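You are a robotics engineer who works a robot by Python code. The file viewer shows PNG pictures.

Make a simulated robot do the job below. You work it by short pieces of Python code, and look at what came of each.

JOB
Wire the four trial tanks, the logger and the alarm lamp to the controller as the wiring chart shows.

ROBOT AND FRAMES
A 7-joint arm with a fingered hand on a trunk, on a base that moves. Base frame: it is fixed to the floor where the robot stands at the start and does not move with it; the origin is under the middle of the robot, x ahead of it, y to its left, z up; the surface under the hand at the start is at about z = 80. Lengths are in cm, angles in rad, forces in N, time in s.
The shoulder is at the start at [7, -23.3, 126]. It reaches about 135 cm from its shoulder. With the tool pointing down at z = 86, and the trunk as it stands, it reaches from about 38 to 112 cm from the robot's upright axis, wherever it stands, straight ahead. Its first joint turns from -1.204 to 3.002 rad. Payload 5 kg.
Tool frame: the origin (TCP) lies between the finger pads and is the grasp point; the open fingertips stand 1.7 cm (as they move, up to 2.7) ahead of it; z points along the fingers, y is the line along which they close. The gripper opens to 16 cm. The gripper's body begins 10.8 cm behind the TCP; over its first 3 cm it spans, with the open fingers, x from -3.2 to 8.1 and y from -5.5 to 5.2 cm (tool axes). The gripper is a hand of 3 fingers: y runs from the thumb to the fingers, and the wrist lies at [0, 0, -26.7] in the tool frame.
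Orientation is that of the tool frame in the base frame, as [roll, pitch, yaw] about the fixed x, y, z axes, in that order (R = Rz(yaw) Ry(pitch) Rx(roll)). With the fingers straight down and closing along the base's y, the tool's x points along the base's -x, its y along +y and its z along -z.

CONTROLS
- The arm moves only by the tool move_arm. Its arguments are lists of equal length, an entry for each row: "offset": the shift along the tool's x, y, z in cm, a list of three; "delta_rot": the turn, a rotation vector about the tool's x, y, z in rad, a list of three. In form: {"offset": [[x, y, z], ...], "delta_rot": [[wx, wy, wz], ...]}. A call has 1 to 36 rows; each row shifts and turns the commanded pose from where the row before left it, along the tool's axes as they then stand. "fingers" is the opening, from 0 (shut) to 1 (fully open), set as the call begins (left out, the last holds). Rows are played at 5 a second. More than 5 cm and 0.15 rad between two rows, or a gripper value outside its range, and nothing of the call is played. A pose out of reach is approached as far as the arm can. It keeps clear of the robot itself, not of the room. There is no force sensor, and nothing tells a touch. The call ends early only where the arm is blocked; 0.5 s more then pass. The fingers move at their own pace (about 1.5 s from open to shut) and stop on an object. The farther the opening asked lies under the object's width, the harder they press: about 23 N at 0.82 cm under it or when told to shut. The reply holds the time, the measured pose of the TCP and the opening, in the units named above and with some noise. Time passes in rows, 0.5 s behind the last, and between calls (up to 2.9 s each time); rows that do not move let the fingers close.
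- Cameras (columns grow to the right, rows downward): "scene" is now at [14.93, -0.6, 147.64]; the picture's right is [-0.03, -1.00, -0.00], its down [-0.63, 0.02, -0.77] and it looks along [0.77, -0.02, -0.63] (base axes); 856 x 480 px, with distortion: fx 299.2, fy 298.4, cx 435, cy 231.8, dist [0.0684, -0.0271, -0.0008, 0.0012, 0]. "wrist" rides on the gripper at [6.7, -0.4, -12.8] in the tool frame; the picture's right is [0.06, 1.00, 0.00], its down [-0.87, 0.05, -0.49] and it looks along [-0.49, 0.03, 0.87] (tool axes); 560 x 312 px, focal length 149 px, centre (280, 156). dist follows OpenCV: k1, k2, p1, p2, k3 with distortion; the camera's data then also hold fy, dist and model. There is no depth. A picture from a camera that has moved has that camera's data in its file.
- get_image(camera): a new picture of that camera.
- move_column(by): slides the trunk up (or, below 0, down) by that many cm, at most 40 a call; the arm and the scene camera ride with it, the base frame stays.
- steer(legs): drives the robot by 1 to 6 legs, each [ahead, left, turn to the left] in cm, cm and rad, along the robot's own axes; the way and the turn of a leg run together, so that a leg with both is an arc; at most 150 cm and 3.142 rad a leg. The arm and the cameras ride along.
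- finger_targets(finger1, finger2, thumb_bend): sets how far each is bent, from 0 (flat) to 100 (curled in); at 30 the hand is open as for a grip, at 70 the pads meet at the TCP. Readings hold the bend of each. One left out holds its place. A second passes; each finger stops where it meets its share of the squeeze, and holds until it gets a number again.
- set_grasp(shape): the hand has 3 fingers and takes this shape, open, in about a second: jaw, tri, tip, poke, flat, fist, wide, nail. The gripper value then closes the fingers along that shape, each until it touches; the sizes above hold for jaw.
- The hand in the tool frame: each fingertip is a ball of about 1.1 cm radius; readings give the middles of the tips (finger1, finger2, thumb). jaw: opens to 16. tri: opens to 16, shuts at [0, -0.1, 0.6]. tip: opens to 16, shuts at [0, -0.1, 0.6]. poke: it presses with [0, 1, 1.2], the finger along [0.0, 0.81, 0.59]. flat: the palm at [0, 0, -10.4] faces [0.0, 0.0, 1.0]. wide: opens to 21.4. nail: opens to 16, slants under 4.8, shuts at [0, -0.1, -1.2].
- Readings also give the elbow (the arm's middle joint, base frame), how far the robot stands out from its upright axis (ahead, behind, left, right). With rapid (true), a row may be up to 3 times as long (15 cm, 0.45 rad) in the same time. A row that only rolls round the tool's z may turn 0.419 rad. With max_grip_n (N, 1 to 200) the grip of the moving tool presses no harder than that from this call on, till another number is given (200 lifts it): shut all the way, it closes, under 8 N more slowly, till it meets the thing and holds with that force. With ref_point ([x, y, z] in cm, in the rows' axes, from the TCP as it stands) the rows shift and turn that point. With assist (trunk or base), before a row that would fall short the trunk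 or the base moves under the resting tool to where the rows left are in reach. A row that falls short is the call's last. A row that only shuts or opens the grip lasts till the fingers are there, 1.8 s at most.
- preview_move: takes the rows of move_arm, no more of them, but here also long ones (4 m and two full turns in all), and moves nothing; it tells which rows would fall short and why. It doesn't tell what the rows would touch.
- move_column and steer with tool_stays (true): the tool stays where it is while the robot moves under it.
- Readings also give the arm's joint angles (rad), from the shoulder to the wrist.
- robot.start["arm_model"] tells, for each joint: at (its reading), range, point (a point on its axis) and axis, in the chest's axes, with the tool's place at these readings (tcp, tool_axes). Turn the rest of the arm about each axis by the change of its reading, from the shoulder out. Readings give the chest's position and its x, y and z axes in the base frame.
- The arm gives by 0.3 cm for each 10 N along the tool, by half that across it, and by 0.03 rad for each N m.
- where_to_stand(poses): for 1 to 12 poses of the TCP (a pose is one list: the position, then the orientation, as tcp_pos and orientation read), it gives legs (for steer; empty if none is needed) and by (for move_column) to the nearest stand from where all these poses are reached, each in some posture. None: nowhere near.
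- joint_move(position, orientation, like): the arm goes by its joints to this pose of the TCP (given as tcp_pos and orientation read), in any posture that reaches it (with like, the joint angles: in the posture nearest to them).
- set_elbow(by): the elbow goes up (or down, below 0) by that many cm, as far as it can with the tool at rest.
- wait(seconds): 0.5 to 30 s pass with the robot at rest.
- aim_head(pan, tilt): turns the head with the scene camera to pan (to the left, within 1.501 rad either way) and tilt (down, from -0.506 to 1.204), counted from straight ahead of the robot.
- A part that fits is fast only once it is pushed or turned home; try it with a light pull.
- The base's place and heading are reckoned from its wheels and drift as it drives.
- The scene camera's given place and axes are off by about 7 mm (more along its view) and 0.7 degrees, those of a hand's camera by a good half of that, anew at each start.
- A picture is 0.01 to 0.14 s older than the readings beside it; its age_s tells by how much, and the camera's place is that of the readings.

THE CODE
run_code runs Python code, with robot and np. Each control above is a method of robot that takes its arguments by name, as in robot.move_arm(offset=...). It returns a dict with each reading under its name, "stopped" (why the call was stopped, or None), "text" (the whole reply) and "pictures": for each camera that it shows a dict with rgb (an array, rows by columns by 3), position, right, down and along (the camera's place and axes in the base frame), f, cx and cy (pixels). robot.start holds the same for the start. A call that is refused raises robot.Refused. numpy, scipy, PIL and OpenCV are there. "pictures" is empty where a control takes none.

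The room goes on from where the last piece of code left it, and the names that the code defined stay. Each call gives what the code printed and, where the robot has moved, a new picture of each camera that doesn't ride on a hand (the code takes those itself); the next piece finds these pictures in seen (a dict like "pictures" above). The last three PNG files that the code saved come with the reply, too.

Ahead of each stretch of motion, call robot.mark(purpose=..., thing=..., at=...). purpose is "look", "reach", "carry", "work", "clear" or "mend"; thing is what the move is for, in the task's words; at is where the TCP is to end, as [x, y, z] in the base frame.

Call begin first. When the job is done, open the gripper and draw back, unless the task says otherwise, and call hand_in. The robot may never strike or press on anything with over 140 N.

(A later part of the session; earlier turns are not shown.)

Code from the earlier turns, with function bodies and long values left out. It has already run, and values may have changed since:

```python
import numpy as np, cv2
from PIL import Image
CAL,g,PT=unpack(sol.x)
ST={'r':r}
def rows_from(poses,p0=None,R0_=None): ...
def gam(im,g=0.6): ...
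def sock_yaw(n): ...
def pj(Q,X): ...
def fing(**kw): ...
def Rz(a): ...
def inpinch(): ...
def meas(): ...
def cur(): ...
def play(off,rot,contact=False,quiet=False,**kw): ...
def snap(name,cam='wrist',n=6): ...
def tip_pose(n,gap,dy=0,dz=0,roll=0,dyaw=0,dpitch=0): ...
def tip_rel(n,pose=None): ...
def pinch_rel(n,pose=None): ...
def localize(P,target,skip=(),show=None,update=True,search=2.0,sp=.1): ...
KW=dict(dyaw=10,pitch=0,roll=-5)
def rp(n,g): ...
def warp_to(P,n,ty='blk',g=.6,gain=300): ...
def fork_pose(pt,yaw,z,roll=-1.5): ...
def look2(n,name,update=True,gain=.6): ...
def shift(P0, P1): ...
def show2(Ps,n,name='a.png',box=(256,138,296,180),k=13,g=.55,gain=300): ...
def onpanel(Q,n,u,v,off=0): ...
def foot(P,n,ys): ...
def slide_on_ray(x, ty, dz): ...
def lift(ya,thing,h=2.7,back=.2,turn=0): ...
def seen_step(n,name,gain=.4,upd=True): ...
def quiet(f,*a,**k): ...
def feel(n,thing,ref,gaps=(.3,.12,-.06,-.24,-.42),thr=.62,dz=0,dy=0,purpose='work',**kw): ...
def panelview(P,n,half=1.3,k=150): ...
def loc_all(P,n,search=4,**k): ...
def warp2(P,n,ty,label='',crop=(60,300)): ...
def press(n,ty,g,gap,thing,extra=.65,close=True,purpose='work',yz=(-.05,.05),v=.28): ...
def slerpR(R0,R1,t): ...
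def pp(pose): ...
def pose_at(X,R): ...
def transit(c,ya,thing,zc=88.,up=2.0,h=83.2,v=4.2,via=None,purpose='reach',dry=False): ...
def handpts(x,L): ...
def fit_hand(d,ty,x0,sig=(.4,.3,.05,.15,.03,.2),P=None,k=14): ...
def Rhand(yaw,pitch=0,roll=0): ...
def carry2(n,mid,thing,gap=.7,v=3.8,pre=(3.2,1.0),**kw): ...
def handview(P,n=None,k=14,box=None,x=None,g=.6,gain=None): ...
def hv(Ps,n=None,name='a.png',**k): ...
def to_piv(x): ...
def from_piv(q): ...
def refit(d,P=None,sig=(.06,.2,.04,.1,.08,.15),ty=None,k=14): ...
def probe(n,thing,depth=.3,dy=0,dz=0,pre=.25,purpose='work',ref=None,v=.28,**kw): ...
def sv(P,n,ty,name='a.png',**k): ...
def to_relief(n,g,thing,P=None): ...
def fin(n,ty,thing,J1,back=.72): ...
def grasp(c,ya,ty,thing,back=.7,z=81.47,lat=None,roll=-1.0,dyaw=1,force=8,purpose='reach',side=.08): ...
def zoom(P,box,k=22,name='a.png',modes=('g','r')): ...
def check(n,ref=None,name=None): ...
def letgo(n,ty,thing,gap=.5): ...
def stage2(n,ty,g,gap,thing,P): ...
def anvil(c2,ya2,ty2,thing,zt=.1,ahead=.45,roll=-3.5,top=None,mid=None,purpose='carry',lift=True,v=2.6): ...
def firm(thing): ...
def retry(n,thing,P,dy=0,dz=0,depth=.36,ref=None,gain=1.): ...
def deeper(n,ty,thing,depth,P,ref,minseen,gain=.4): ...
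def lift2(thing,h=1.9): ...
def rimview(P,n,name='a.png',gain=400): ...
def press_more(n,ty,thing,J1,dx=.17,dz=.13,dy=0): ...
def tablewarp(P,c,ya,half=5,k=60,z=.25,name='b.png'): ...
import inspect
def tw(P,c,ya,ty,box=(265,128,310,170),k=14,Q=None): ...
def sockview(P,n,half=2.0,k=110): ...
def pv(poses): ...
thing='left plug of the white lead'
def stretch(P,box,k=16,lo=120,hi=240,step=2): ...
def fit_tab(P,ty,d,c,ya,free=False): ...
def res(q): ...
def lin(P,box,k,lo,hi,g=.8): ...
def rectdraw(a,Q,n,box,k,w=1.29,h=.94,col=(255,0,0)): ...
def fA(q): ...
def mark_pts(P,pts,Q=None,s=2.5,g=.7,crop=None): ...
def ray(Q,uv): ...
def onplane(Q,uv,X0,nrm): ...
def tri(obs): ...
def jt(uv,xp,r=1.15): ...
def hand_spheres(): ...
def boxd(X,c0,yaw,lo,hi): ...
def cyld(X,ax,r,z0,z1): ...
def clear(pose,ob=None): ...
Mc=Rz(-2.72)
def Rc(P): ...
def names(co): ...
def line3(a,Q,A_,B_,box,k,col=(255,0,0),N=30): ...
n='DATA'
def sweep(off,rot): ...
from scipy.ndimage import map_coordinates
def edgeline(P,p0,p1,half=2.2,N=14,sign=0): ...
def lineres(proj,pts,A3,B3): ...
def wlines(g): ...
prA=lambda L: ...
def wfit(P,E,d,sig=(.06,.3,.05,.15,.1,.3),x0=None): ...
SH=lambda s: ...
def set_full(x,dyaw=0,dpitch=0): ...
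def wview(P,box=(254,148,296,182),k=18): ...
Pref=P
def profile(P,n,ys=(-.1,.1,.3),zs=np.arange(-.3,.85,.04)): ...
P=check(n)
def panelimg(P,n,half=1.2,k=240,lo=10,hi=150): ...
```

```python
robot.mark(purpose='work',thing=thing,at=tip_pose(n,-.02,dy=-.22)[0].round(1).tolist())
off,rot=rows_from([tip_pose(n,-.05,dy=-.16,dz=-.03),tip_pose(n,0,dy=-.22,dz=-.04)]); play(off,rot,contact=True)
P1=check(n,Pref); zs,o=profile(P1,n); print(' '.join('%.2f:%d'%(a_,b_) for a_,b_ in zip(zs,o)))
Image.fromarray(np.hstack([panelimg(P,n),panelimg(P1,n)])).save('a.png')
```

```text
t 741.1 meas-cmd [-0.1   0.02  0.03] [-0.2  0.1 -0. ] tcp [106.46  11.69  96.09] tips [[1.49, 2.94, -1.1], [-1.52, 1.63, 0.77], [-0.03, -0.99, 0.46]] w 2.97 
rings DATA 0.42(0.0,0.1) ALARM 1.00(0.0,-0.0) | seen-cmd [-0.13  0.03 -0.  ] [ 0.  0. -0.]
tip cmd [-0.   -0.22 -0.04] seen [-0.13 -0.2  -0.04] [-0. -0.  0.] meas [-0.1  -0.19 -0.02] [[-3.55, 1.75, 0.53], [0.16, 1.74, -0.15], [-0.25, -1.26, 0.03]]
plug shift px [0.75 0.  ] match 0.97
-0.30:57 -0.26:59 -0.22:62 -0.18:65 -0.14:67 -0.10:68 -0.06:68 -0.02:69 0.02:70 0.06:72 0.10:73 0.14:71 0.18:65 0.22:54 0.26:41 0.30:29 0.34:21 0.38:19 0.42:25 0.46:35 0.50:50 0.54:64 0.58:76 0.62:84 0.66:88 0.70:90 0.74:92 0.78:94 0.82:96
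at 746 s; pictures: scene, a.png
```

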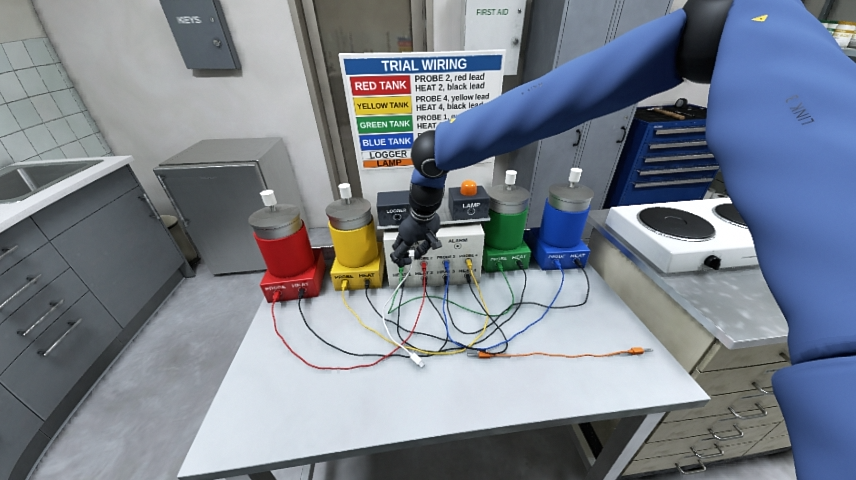

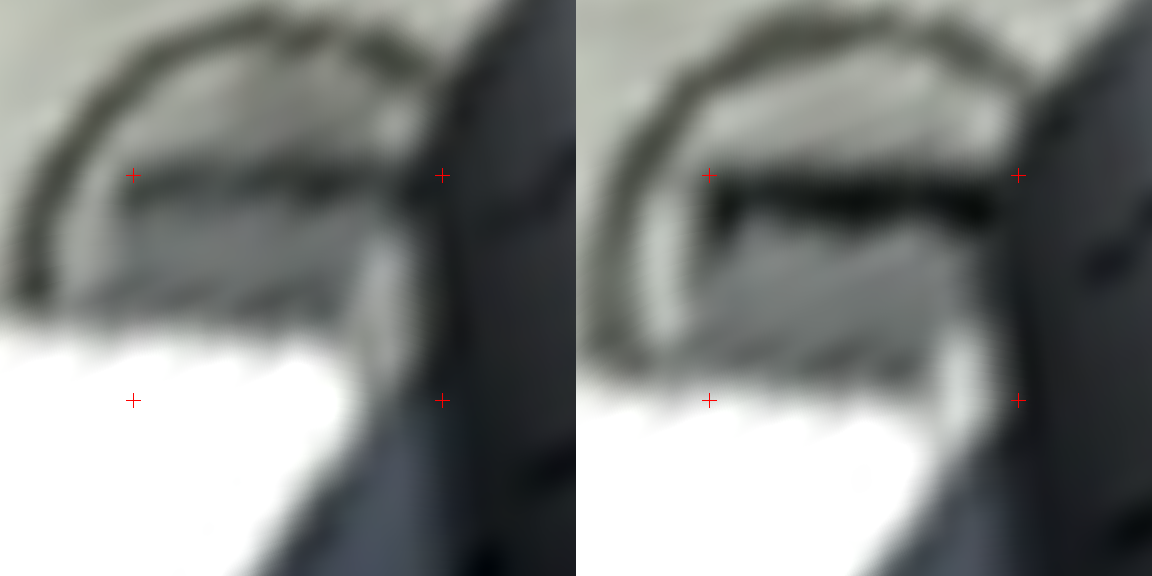

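```python
ST['cmd']=(cur()[0]+Mc@np.array([-.12,.02,0]),cur()[1])
P=probe(n,thing,depth=.5,pre=None,dy=-.16,dz=-.04,ref=P1,v=.2)
Image.fromarray(np.hstack([panelimg(P1,n),panelimg(P,n)])).save('a.png'); Image.fromarray(np.hstack(wview(P))).save('b.png')
```

```text
t 747.0 meas-cmd [-0.34  0.03  0.06] [-0.2  0.3  0.1] tcp [106.96  11.73  96.09] tips [[1.43, 3.02, -1.04], [-1.5, 1.85, 0.79], [-0.01, -0.78, 0.4]] w 2.9 
rings DATA 0.36(0.0,0.0) ALARM 1.00(-0.0,-0.0) | seen-cmd [-0.32  0.05 -0.02] [ 0.  0. -0.]
tip cmd [ 0.5  -0.16 -0.04] seen [ 0.18 -0.13 -0.06] [-0. -0.  0.] meas [ 0.16 -0.14  0.  ] [[-3.51, 1.85, 0.49], [0.07, 1.93, -0.21], [-0.37, -1.07, 0.05]]
plug shift px [2.25 0.25] match 0.93
at 747 s; pictures: scene, a.png, b.png
```

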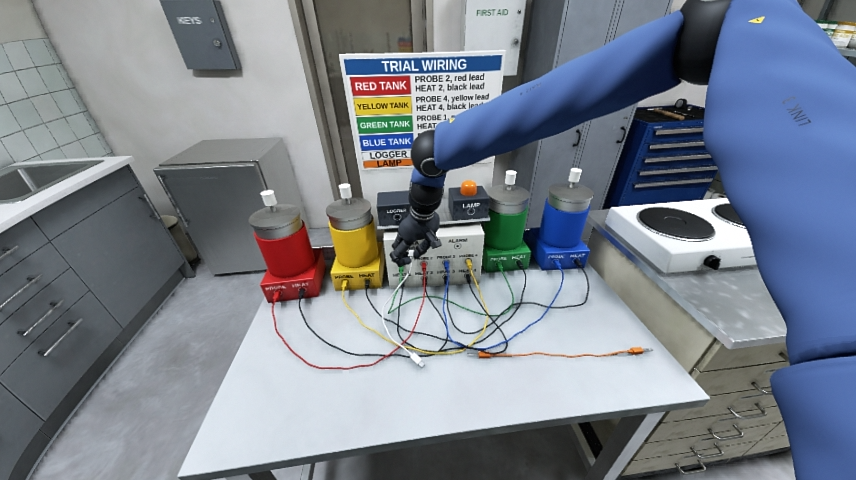

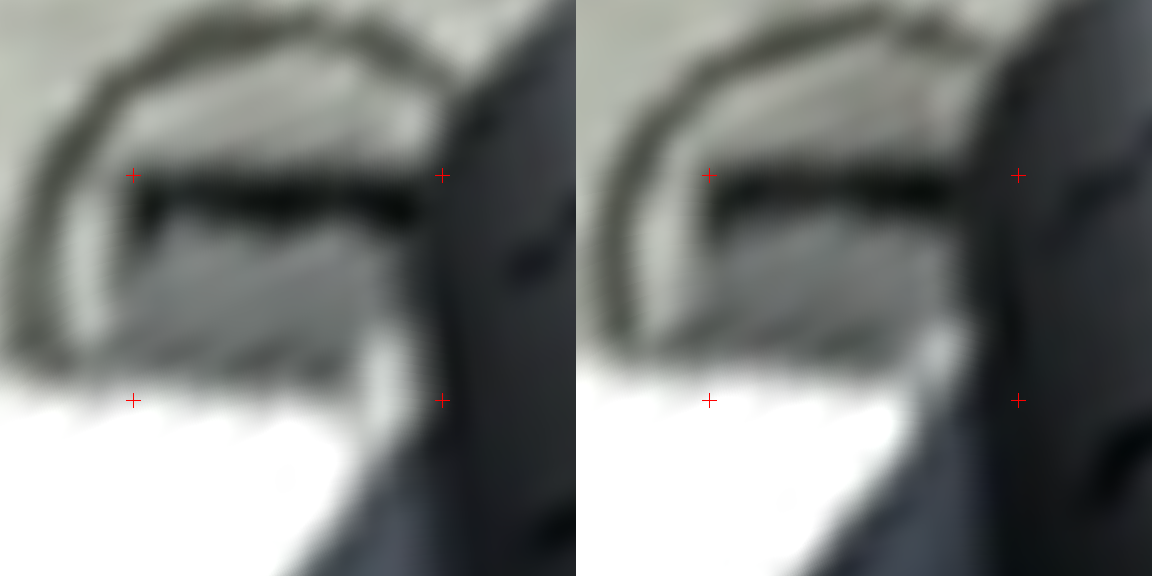

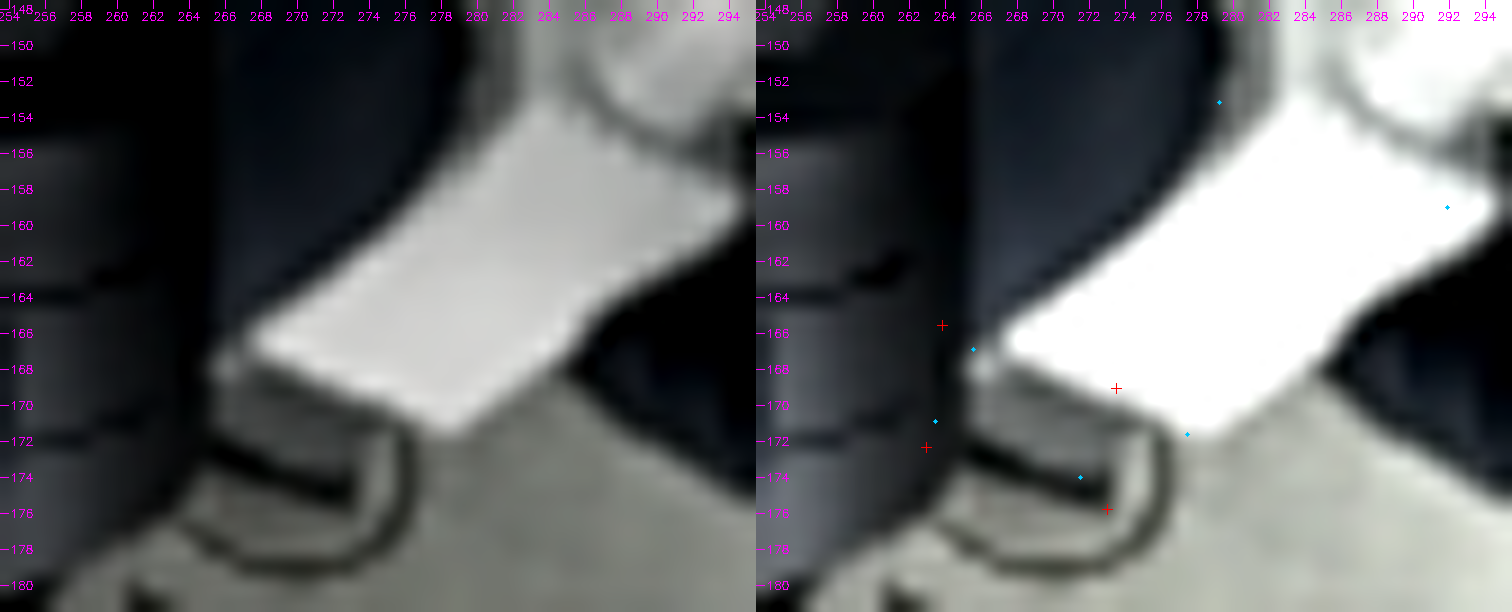

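```python
robot.mark(purpose='work',thing=thing,at=tip_pose(n,.25,dy=-.1)[0].round(1).tolist())
off,rot=rows_from([tip_pose(n,.05,dy=-.16,dz=-.04),tip_pose(n,.25,dy=-.1,dz=-.04)]); play(off,rot,contact=True)
P2_=check(n,Pref); zs,o=profile(P2_,n); print(' '.join('%.2f:%d'%(a_,b_) for a_,b_ in zip(zs,o)))
print('Pref',tip_rel(n,Pref['true'])[0])
Image.fromarray(np.hstack([panelimg(Pref,n),panelimg(P2_,n)])).save('a.png'); Image.fromarray(np.hstack(wview(P2_))).save('b.png')
```

```text
t 748.0 meas-cmd [0.01 0.05 0.05] [-0.1  0.1 -0. ] tcp [106.22  11.83  96.09] tips [[1.55, 2.89, -1.12], [-1.51, 1.72, 0.71], [0.03, -0.9, 0.44]] w 2.94 
rings DATA 0.35(0.0,0.0) ALARM 1.00(-0.0,0.0) | seen-cmd [0.01 0.03 0.09] [ 0. -0.  0.]
tip cmd [-0.25 -0.1  -0.04] seen [-0.24 -0.07  0.05] [0. 0. 0.] meas [-0.23 -0.05  0.  ] [[-3.59, 1.68, 0.54], [0.1, 1.82, -0.11], [-0.35, -1.2, 0.02]]
plug shift px [2.    0.125] match 0.97
-0.30:75 -0.26:74 -0.22:73 -0.18:71 -0.14:70 -0.10:69 -0.06:69 -0.02:70 0.02:72 0.06:73 0.10:72 0.14:67 0.18:58 0.22:47 0.26:34 0.30:25 0.34:20 0.38:22 0.42:31 0.46:44 0.50:58 0.54:70 0.58:78 0.62:82 0.66:83 0.70:84 0.74:86 0.78:89 0.82:93
Pref [-0.23 -0.08  0.06]
at 752 s; pictures: scene, a.png, b.png
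```

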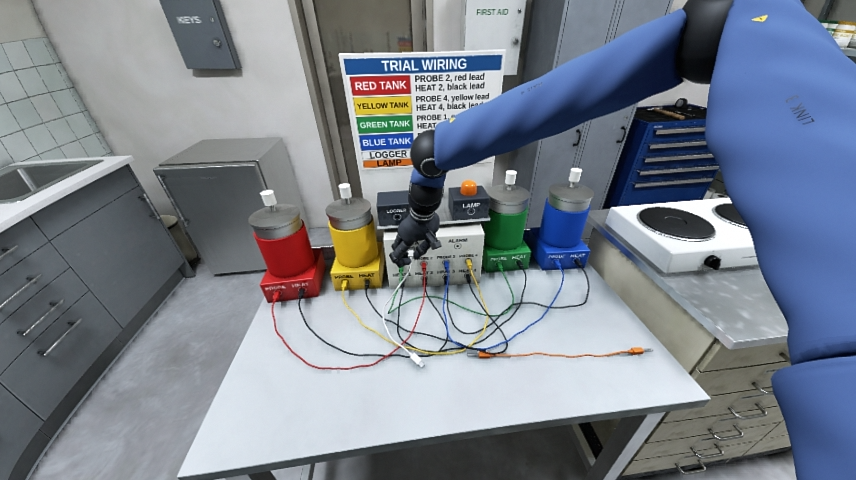

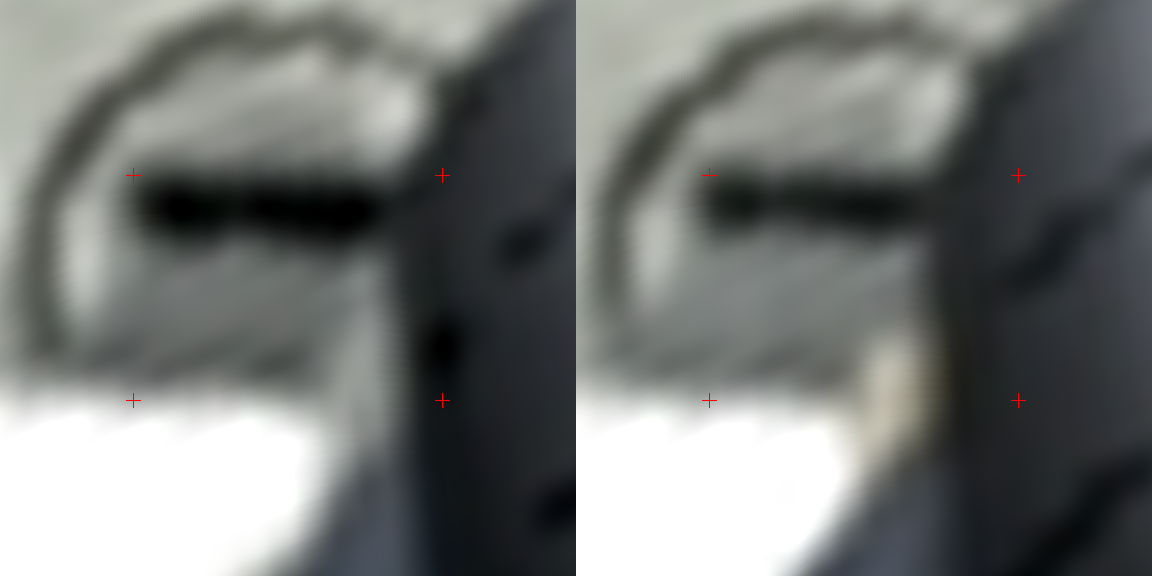

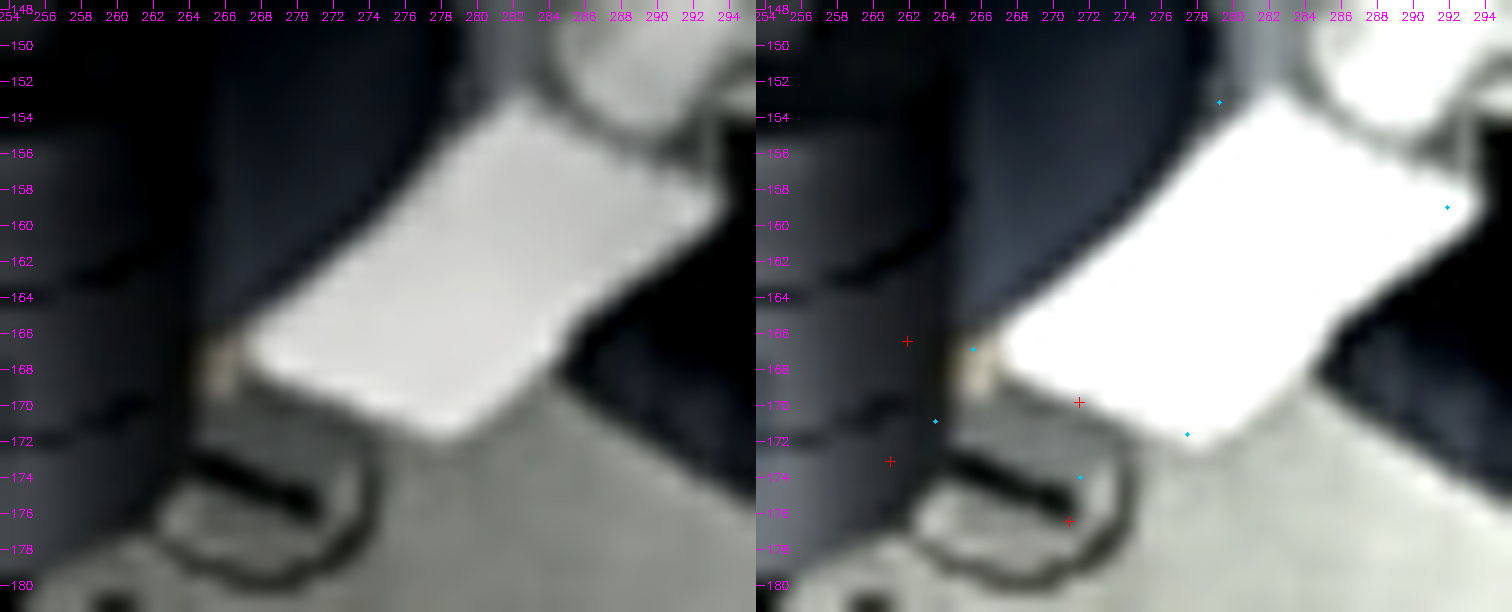

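```python
e=(P2_['true'][0]-cur()[0])@Mc; ST['cmd']=(cur()[0]+Mc@(e*[0,.9,.8]),cur()[1])
P=probe(n,thing,depth=.3,pre=.16,dy=-.10,dz=-.04,ref=P2_,v=.16)
zs,o=profile(P,n); print(' '.join('%.2f:%d'%(a_,b_) for a_,b_ in zip(zs,o)))
Image.fromarray(np.hstack([panelimg(P2_,n),panelimg(P,n)])).save('a.png'); Image.fromarray(np.hstack(wview(P))).save('b.png')
```

```text
t 754.6 meas-cmd [-0.03 -0.07 -0.1 ] [-0.1  0.1  0. ] tcp [106.77  11.8   96.09] tips [[1.55, 2.89, -1.12], [-1.51, 1.72, 0.71], [0.03, -0.9, 0.44]] w 2.94 
rings DATA 0.35(0.0,-0.0) ALARM 1.00(-0.0,0.0) | seen-cmd [-0.02  0.02 -0.05] [-0.  0.  0.]
tip cmd [ 0.3  -0.1  -0.04] seen [ 0.28 -0.08 -0.09] [ 0. -0. -0.] meas [ 0.28 -0.17 -0.15] [[-3.59, 1.68, 0.54], [0.1, 1.82, -0.11], [-0.35, -1.2, 0.02]]
plug shift px [ 0.   -0.25] match 0.97
-0.30:132 -0.26:108 -0.22:87 -0.18:71 -0.14:62 -0.10:59 -0.06:60 -0.02:63 0.02:66 0.06:68 0.10:70 0.14:70 0.18:71 0.22:70 0.26:67 0.30:61 0.34:53 0.38:44 0.42:39 0.46:39 0.50:44 0.54:52 0.58:61 0.62:69 0.66:73 0.70:76 0.74:77 0.78:78 0.82:80
at 755 s; pictures: scene, a.png, b.png
```

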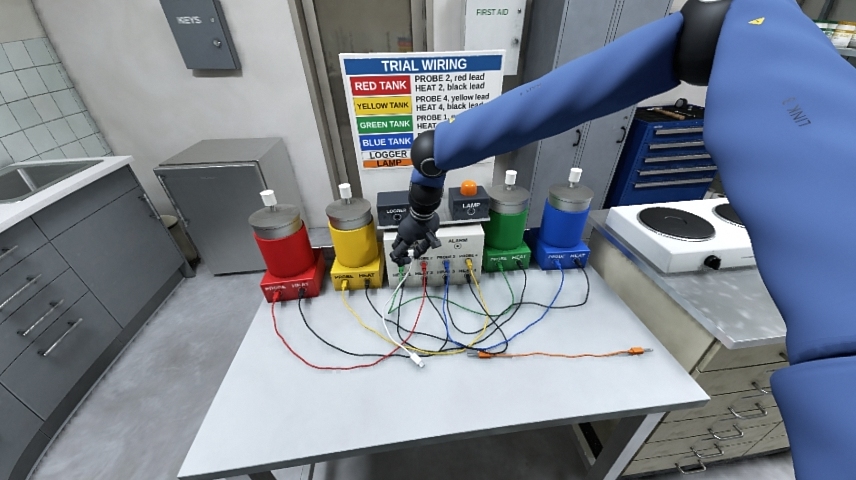

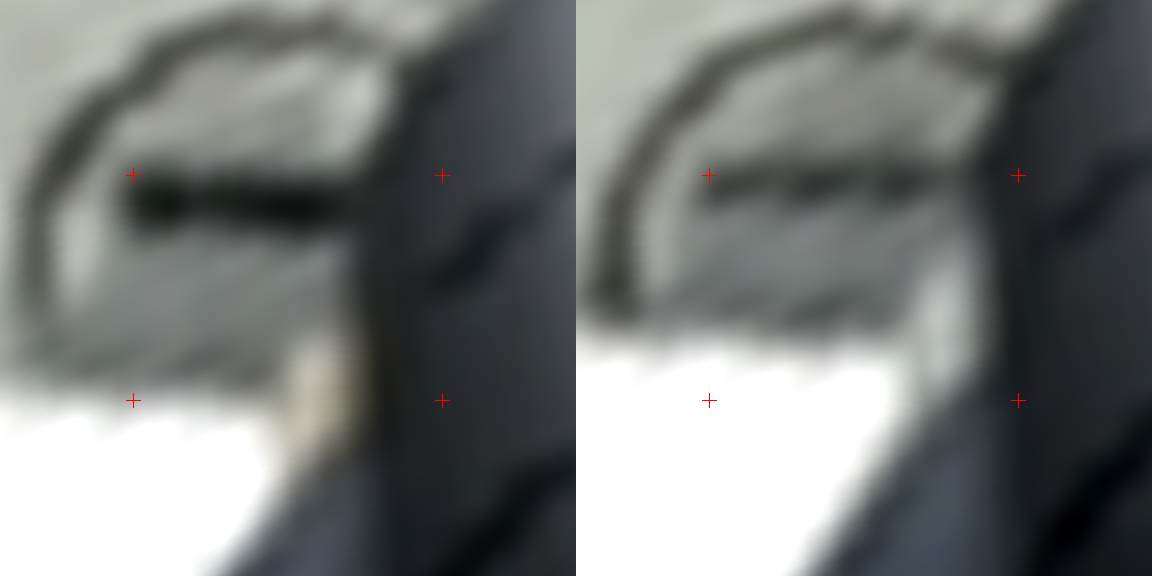

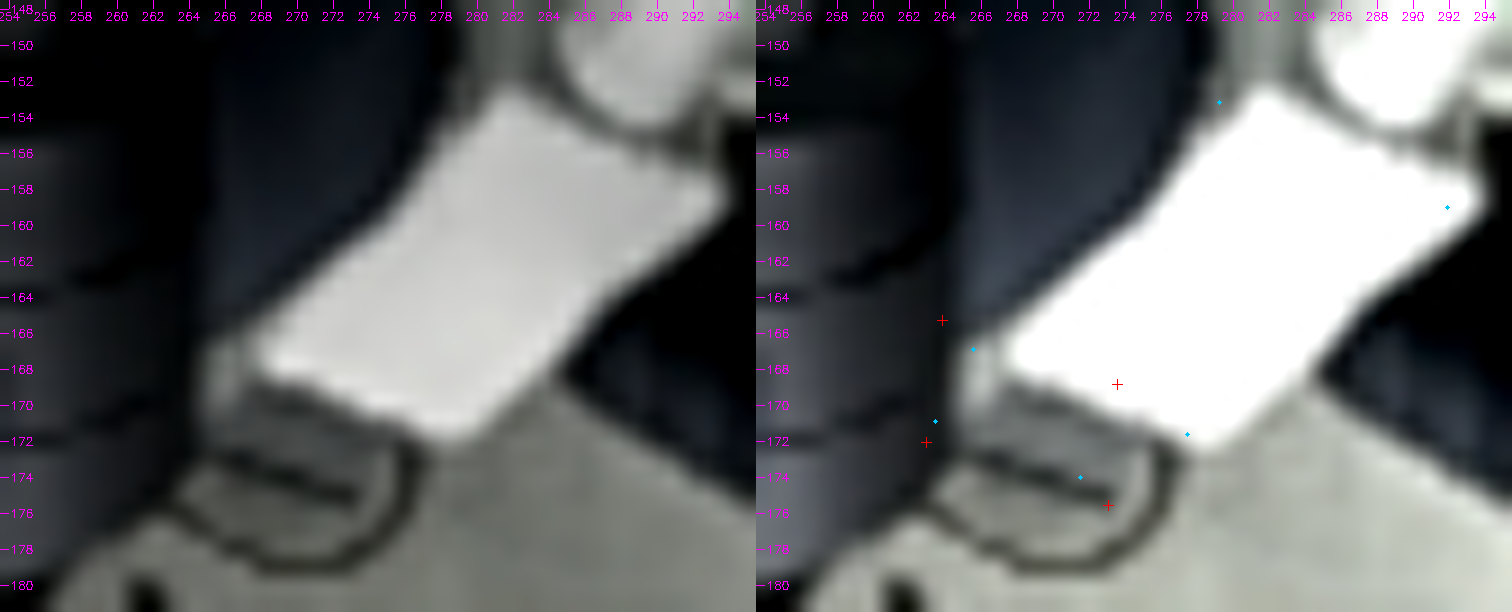

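```python
Pin=P; P=probe(n,thing,depth=.7,pre=None,dy=-.16,dz=.0,ref=Pin,v=.2)
Image.fromarray(np.hstack([panelimg(Pin,n),panelimg(P,n)])).save('a.png'); Image.fromarray(np.hstack(wview(P))).save('b.png')
```

```text
t 755.5 meas-cmd [-0.1   0.03 -0.09] [-0.1  0.1  0.1] tcp [107.16  11.72  96.13] tips [[1.55, 2.89, -1.12], [-1.51, 1.72, 0.71], [0.03, -0.9, 0.44]] w 2.93 
rings DATA 0.33(0.0,-0.0) ALARM 1.00(-0.0,0.0) | seen-cmd [-0.05  0.06 -0.09] [-0.  0.  0.]
tip cmd [ 0.7  -0.16  0.  ] seen [ 0.65 -0.11 -0.09] [ 0. -0. -0.] meas [ 0.6  -0.13 -0.1 ] [[-3.59, 1.68, 0.54], [0.1, 1.82, -0.11], [-0.35, -1.2, 0.02]]
plug shift px [ 0.    -0.125] match 0.98
at 756 s; pictures: scene, a.png, b.png
```

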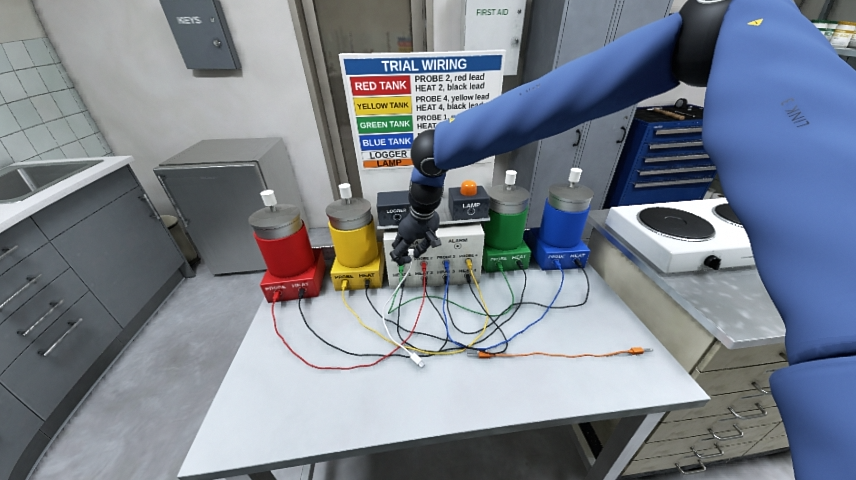

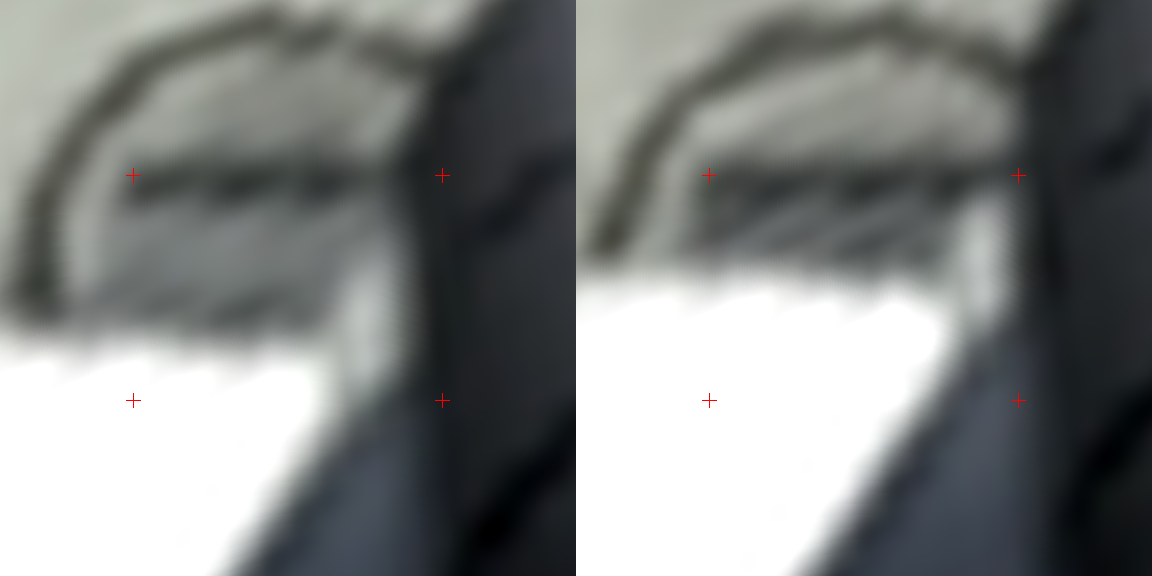

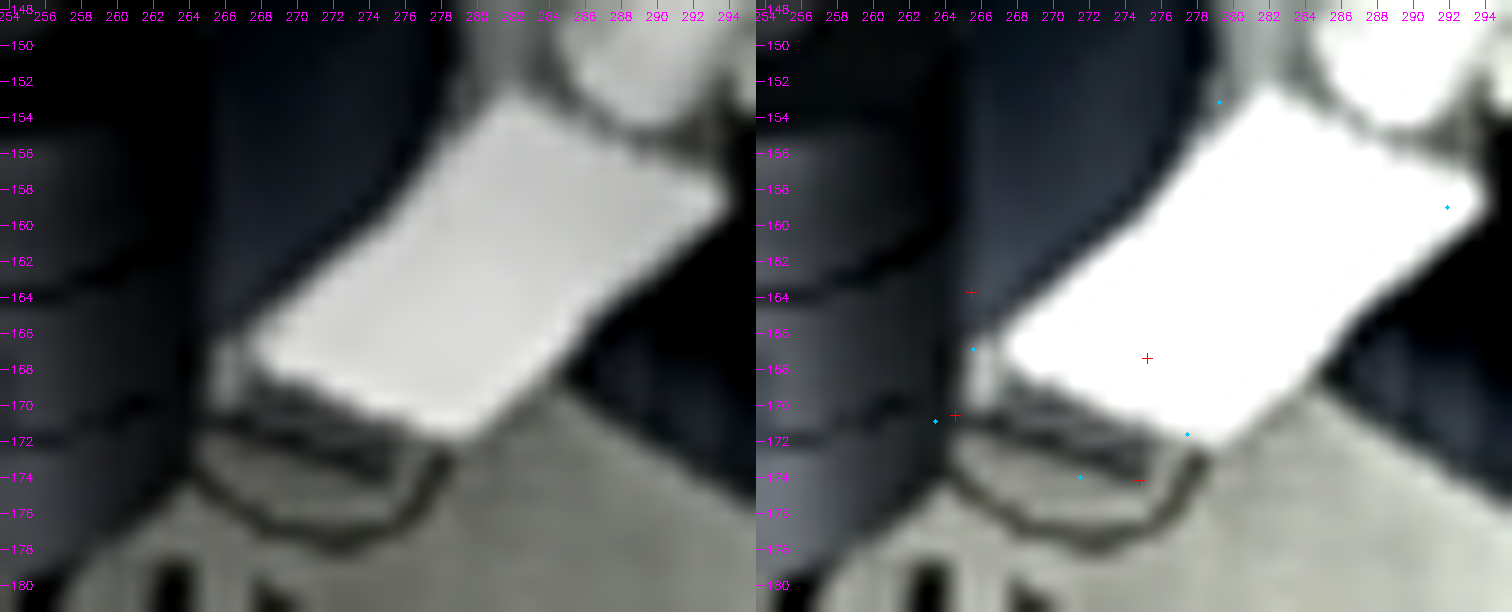

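```python
Pin=P; P=probe(n,thing,depth=1.0,pre=None,dy=-.16,dz=.03,ref=Pin,v=.2)
Image.fromarray(np.hstack([panelimg(Pin,n),panelimg(P,n)])).save('a.png')
```

```text
t 756.2 meas-cmd [-0.26 -0.05 -0.01] [-0.1  0.2  0.3] tcp [107.46  11.71  96.16] tips [[1.55, 2.89, -1.12], [-1.51, 1.72, 0.71], [0.03, -0.9, 0.44]] w 2.87 
rings DATA 0.29(-0.1,0.3) ALARM 1.00(0.0,-0.0) | seen-cmd [ 0.44 -0.17  0.08] [ 1.4  0.6 -1.3]
tip cmd [ 1.   -0.16  0.03] seen [ 1.46 -0.39  0.08] [-1.3 -0.7  1.4] meas [ 0.74 -0.2   0.01] [[-3.59, 1.68, 0.54], [0.1, 1.82, -0.11], [-0.35, -1.2, 0.02]]
plug shift px [ 0.125 -0.125] match 0.98
at 756 s; pictures: scene, a.png
```

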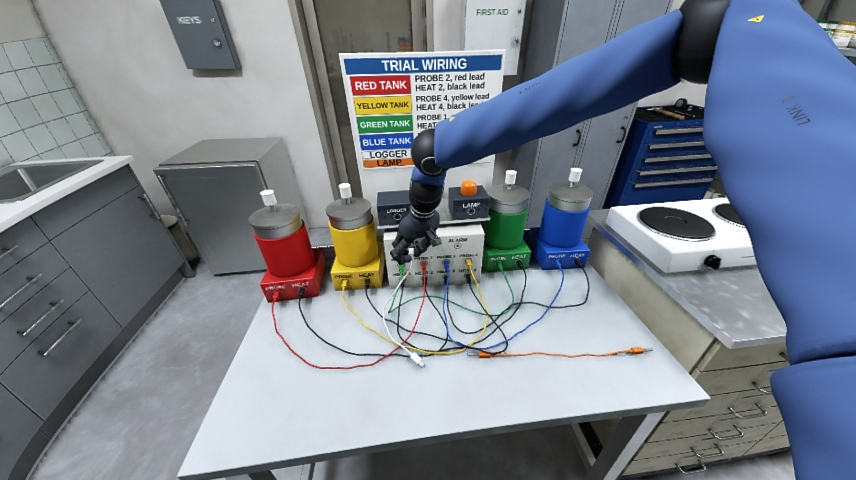

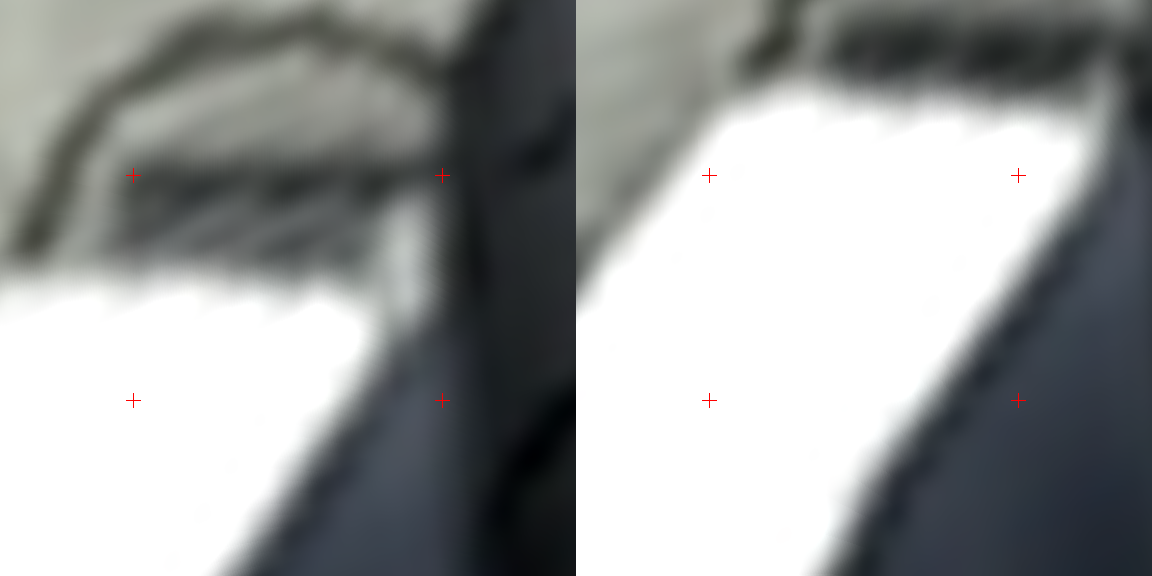

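```python
robot.mark(purpose='reach',thing='strain relief of '+thing,at=rp(n,[-2.78-1.15-.45,0,0])[0].round(1).tolist())
fing(finger2=63.3,thumb_bend=68.5)
P=snap(n+'e',n=16); localize(P,n,update=False,search=2,sp=.1); print(pinch_rel(n),pinch_rel(n,P['true']),pinch_rel(n,meas()),inpinch().tolist())
Image.fromarray(np.hstack([lin(P,(254,140,300,180),14,20,235,.9)[:540],warp2(P,n,'wh','open',crop=(30,330))])).save('a.png'); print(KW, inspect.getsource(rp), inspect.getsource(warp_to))
```

```text
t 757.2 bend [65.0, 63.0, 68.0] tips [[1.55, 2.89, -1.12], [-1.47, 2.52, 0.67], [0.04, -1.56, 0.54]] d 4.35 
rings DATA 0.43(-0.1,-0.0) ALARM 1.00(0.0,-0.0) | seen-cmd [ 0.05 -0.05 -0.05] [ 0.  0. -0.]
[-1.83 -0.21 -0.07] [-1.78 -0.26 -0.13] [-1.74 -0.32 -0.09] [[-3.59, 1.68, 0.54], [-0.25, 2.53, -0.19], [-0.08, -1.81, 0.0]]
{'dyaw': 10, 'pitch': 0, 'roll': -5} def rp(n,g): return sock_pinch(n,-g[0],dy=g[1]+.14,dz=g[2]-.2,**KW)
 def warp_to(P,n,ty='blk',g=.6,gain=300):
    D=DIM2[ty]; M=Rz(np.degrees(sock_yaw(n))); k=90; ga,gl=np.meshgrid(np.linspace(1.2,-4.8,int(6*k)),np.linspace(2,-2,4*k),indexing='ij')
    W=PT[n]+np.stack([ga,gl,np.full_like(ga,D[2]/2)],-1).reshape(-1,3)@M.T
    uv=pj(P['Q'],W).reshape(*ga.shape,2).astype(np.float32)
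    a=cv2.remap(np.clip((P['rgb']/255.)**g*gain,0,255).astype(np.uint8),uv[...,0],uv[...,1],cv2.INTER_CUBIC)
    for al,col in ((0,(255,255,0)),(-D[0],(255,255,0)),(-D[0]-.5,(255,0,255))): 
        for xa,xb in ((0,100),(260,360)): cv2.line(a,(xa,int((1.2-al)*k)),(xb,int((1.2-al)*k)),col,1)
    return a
at 761 s; pictures: scene, a.png
```

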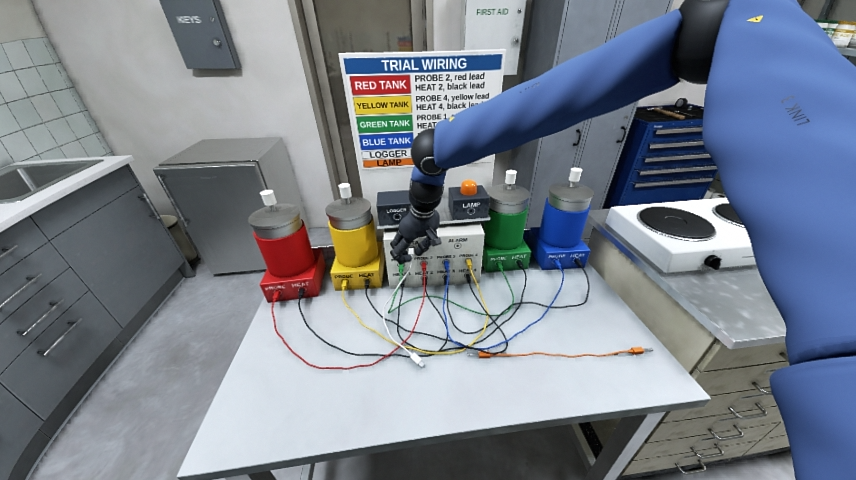

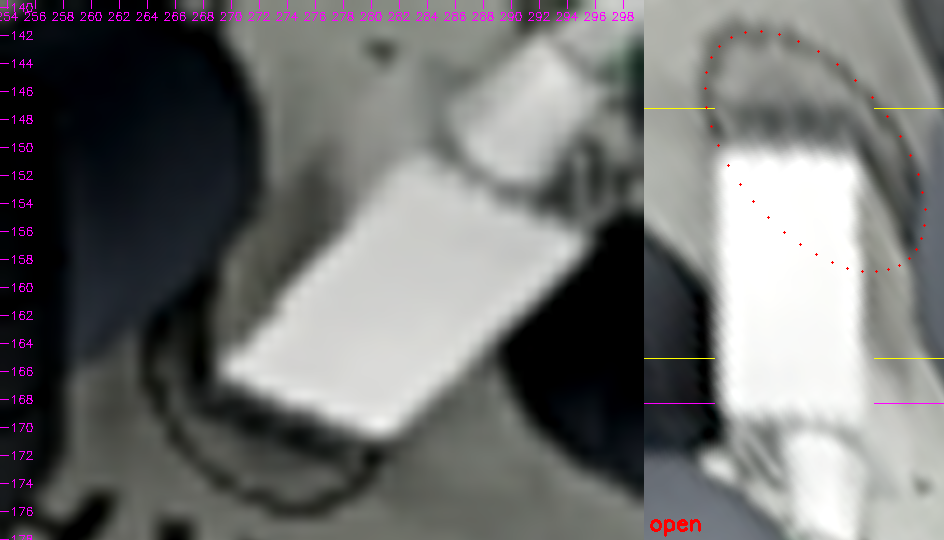

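```python
import inspect
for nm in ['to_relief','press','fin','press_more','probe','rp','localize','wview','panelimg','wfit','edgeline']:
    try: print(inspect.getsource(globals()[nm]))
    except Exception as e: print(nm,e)
P=snap('DATAe2',n=12); localize(P,n,update=False,search=2); print(pinch_rel(n),pinch_rel(n,P['true']),inpinch().tolist())
Image.fromarray(np.hstack([warp2(P,n,'wh','now',crop=(0,360))])).save('b.png')
Image.fromarray(cv2.resize(gam(P['rgb'],.8),None,fx=2.5,fy=2.5,interpolation=cv2.INTER_CUBIC)).save('a.png')
```

```text
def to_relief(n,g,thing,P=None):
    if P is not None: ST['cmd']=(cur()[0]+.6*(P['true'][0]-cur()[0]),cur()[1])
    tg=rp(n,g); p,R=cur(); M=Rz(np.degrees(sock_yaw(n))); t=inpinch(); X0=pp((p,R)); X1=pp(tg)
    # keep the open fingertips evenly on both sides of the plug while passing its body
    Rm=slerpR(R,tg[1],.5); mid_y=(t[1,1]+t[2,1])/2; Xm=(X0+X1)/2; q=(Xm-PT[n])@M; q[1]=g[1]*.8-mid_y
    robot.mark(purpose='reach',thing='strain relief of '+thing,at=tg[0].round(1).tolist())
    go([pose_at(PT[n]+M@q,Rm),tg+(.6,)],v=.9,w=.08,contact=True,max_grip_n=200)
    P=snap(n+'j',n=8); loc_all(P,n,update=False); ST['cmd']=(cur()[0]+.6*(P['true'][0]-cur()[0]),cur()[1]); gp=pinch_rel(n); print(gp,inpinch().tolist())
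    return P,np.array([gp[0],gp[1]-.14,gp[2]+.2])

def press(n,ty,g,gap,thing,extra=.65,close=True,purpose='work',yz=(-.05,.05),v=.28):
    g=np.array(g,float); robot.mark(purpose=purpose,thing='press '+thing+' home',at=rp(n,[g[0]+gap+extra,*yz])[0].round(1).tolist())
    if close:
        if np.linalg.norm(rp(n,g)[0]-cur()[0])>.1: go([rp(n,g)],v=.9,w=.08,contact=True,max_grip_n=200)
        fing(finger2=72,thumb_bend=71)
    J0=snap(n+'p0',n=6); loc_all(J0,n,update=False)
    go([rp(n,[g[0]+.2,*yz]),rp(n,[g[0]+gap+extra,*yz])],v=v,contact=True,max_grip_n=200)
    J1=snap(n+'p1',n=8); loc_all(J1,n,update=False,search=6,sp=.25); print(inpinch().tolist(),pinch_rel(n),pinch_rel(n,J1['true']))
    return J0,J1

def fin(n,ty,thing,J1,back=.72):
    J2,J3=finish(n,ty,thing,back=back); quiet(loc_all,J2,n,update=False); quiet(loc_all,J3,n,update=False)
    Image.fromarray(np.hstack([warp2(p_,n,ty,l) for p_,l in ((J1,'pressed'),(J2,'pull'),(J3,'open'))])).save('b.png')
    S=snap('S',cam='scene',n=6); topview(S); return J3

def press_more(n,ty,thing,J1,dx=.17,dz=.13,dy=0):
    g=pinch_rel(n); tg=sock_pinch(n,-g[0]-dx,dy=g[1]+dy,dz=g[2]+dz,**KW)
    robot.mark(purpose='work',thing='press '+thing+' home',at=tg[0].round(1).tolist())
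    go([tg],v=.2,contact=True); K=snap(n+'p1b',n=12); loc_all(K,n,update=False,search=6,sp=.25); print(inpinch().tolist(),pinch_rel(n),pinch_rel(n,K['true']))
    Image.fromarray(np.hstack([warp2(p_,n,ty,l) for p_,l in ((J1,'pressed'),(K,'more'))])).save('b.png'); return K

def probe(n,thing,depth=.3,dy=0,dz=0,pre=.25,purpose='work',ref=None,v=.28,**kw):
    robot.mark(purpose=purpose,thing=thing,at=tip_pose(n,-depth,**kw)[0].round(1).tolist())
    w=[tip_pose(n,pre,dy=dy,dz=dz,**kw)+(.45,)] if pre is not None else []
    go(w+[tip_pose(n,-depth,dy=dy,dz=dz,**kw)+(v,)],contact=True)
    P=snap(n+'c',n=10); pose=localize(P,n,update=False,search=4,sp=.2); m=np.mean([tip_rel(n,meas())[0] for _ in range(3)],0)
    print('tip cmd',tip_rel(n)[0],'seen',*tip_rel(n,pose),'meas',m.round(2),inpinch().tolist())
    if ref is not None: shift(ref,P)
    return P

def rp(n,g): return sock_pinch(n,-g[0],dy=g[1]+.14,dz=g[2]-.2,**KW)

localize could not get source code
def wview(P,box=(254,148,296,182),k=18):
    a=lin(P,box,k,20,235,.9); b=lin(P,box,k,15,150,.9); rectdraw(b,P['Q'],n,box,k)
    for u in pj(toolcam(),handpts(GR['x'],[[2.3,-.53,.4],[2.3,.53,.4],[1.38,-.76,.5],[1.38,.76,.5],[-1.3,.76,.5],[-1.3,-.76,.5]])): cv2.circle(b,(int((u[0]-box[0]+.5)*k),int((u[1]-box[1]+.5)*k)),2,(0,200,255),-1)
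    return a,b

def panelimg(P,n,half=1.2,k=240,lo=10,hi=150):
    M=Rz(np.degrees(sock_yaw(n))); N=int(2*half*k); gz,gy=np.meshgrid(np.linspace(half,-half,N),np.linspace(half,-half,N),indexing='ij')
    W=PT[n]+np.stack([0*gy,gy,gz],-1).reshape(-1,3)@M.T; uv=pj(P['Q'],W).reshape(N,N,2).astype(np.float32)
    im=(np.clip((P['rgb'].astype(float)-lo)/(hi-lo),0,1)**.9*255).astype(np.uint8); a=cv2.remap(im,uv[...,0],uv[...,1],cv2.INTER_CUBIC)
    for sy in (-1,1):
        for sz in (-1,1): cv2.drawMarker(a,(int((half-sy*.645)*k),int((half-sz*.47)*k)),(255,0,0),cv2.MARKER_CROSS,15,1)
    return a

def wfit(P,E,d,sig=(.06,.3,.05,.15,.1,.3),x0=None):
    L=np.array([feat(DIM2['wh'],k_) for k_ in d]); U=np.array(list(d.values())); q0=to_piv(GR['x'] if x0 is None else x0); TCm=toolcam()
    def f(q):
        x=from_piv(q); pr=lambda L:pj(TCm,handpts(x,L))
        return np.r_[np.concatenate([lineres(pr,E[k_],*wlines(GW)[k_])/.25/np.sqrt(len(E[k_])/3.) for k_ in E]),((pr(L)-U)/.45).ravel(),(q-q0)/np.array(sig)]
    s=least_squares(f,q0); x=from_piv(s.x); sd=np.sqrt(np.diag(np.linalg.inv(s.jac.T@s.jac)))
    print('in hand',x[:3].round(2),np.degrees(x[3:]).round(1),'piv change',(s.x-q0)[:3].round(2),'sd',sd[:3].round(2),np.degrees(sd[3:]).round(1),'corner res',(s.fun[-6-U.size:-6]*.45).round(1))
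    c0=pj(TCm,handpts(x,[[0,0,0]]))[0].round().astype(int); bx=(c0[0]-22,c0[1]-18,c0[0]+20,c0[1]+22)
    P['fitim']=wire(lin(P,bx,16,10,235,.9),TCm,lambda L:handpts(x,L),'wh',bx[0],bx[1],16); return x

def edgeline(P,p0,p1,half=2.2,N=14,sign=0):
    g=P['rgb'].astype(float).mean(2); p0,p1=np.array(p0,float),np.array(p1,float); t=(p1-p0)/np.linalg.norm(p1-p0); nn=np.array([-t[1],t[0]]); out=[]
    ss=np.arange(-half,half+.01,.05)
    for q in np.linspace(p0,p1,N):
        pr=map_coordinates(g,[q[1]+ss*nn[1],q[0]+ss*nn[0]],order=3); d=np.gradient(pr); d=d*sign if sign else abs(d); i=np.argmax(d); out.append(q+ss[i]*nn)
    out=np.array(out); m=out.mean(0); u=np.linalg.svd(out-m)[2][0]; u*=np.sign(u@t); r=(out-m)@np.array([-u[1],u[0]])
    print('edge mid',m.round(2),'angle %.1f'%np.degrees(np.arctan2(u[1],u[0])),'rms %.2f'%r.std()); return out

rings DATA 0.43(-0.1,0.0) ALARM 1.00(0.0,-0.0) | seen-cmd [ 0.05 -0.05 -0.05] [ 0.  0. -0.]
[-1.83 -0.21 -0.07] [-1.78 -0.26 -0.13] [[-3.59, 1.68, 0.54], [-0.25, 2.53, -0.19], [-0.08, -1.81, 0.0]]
at 766 s; pictures: b.png, a.png
```

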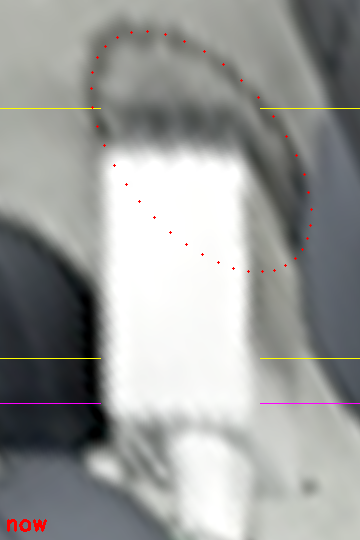

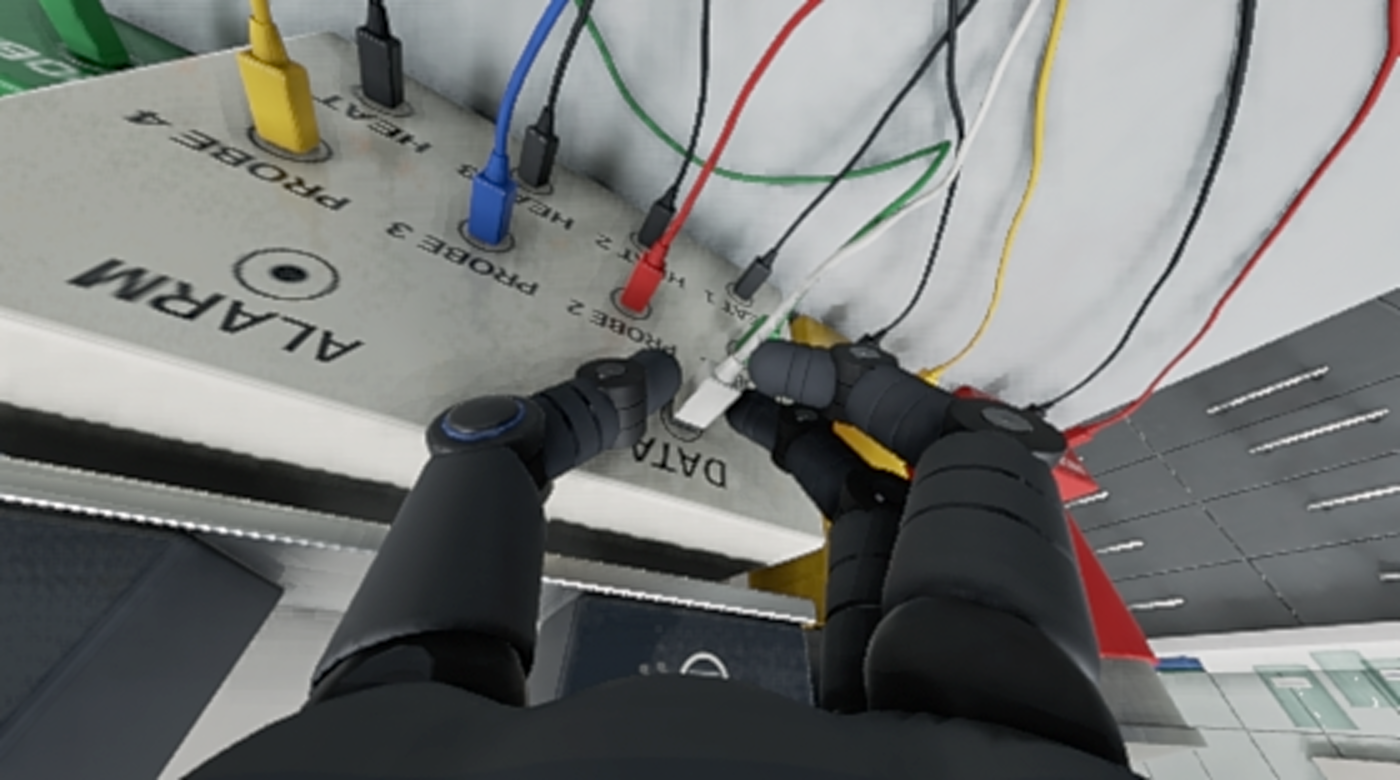

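```python
J1=stage2(n,'wh',[-(2.78+1.15+.47),.03,-.13],.47,thing,P)
```

```text
t 767.7 meas-cmd [0.05 0.05 0.  ] [ 0. -0.  0.] tcp [104.94  12.21  95.99] tips [[1.55, 2.89, -1.12], [-1.52, 2.5, 0.55], [0.04, -1.56, 0.54]] w 3.53 
rings DATA 0.32(-4.0,2.6) ALARM 1.00(0.1,-0.0) P2 0.71(0.0,-0.0) P4 0.70(-0.5,-0.1) | seen-cmd [0.14 0.02 0.01] [ 0.1  0.  -0.2]
[-4.32  0.19 -0.32] [[-3.59, 1.68, 0.54], [-0.23, 2.54, -0.06], [-0.08, -1.81, 0.0]]
t 769.0 bend [66.0, 71.0, 70.0] tips [[1.55, 2.89, -1.12], [-1.49, 0.79, 0.49], [-0.01, -1.09, 0.44]] d 2.39 
rings DATA 0.29(0.0,0.2) ALARM 1.00(0.1,-0.0) P2 0.74(-0.1,-0.0) P4 0.68(-0.4,-0.0) | seen-cmd [-0.08  0.03 -0.06] [-0.   0.1 -0.1]
t 770.7 meas-cmd [-0.41  0.08 -0.2 ] [0.  0.2 0.1] tcp [106.11  12.08  96.17] tips [[1.55, 2.89, -1.12], [-1.46, 0.98, 0.41], [0.03, -0.97, 0.44]] w 2.93 
rings DATA 0.24(-0.1,0.3) ALARM 1.00(0.1,-0.0) P2 0.71(0.0,-0.1) P4 0.68(-0.3,-0.1) | seen-cmd [-0.39  0.07 -0.24] [-0.   0.1 -0.1]
[[-3.59, 1.68, 0.54], [0.23, 1.12, 0.25], [-0.32, -1.26, 0.02]] [-3.23  0.09 -0.15] [-3.62  0.14 -0.39]
at 771 s; pictures: scene, b.png
```

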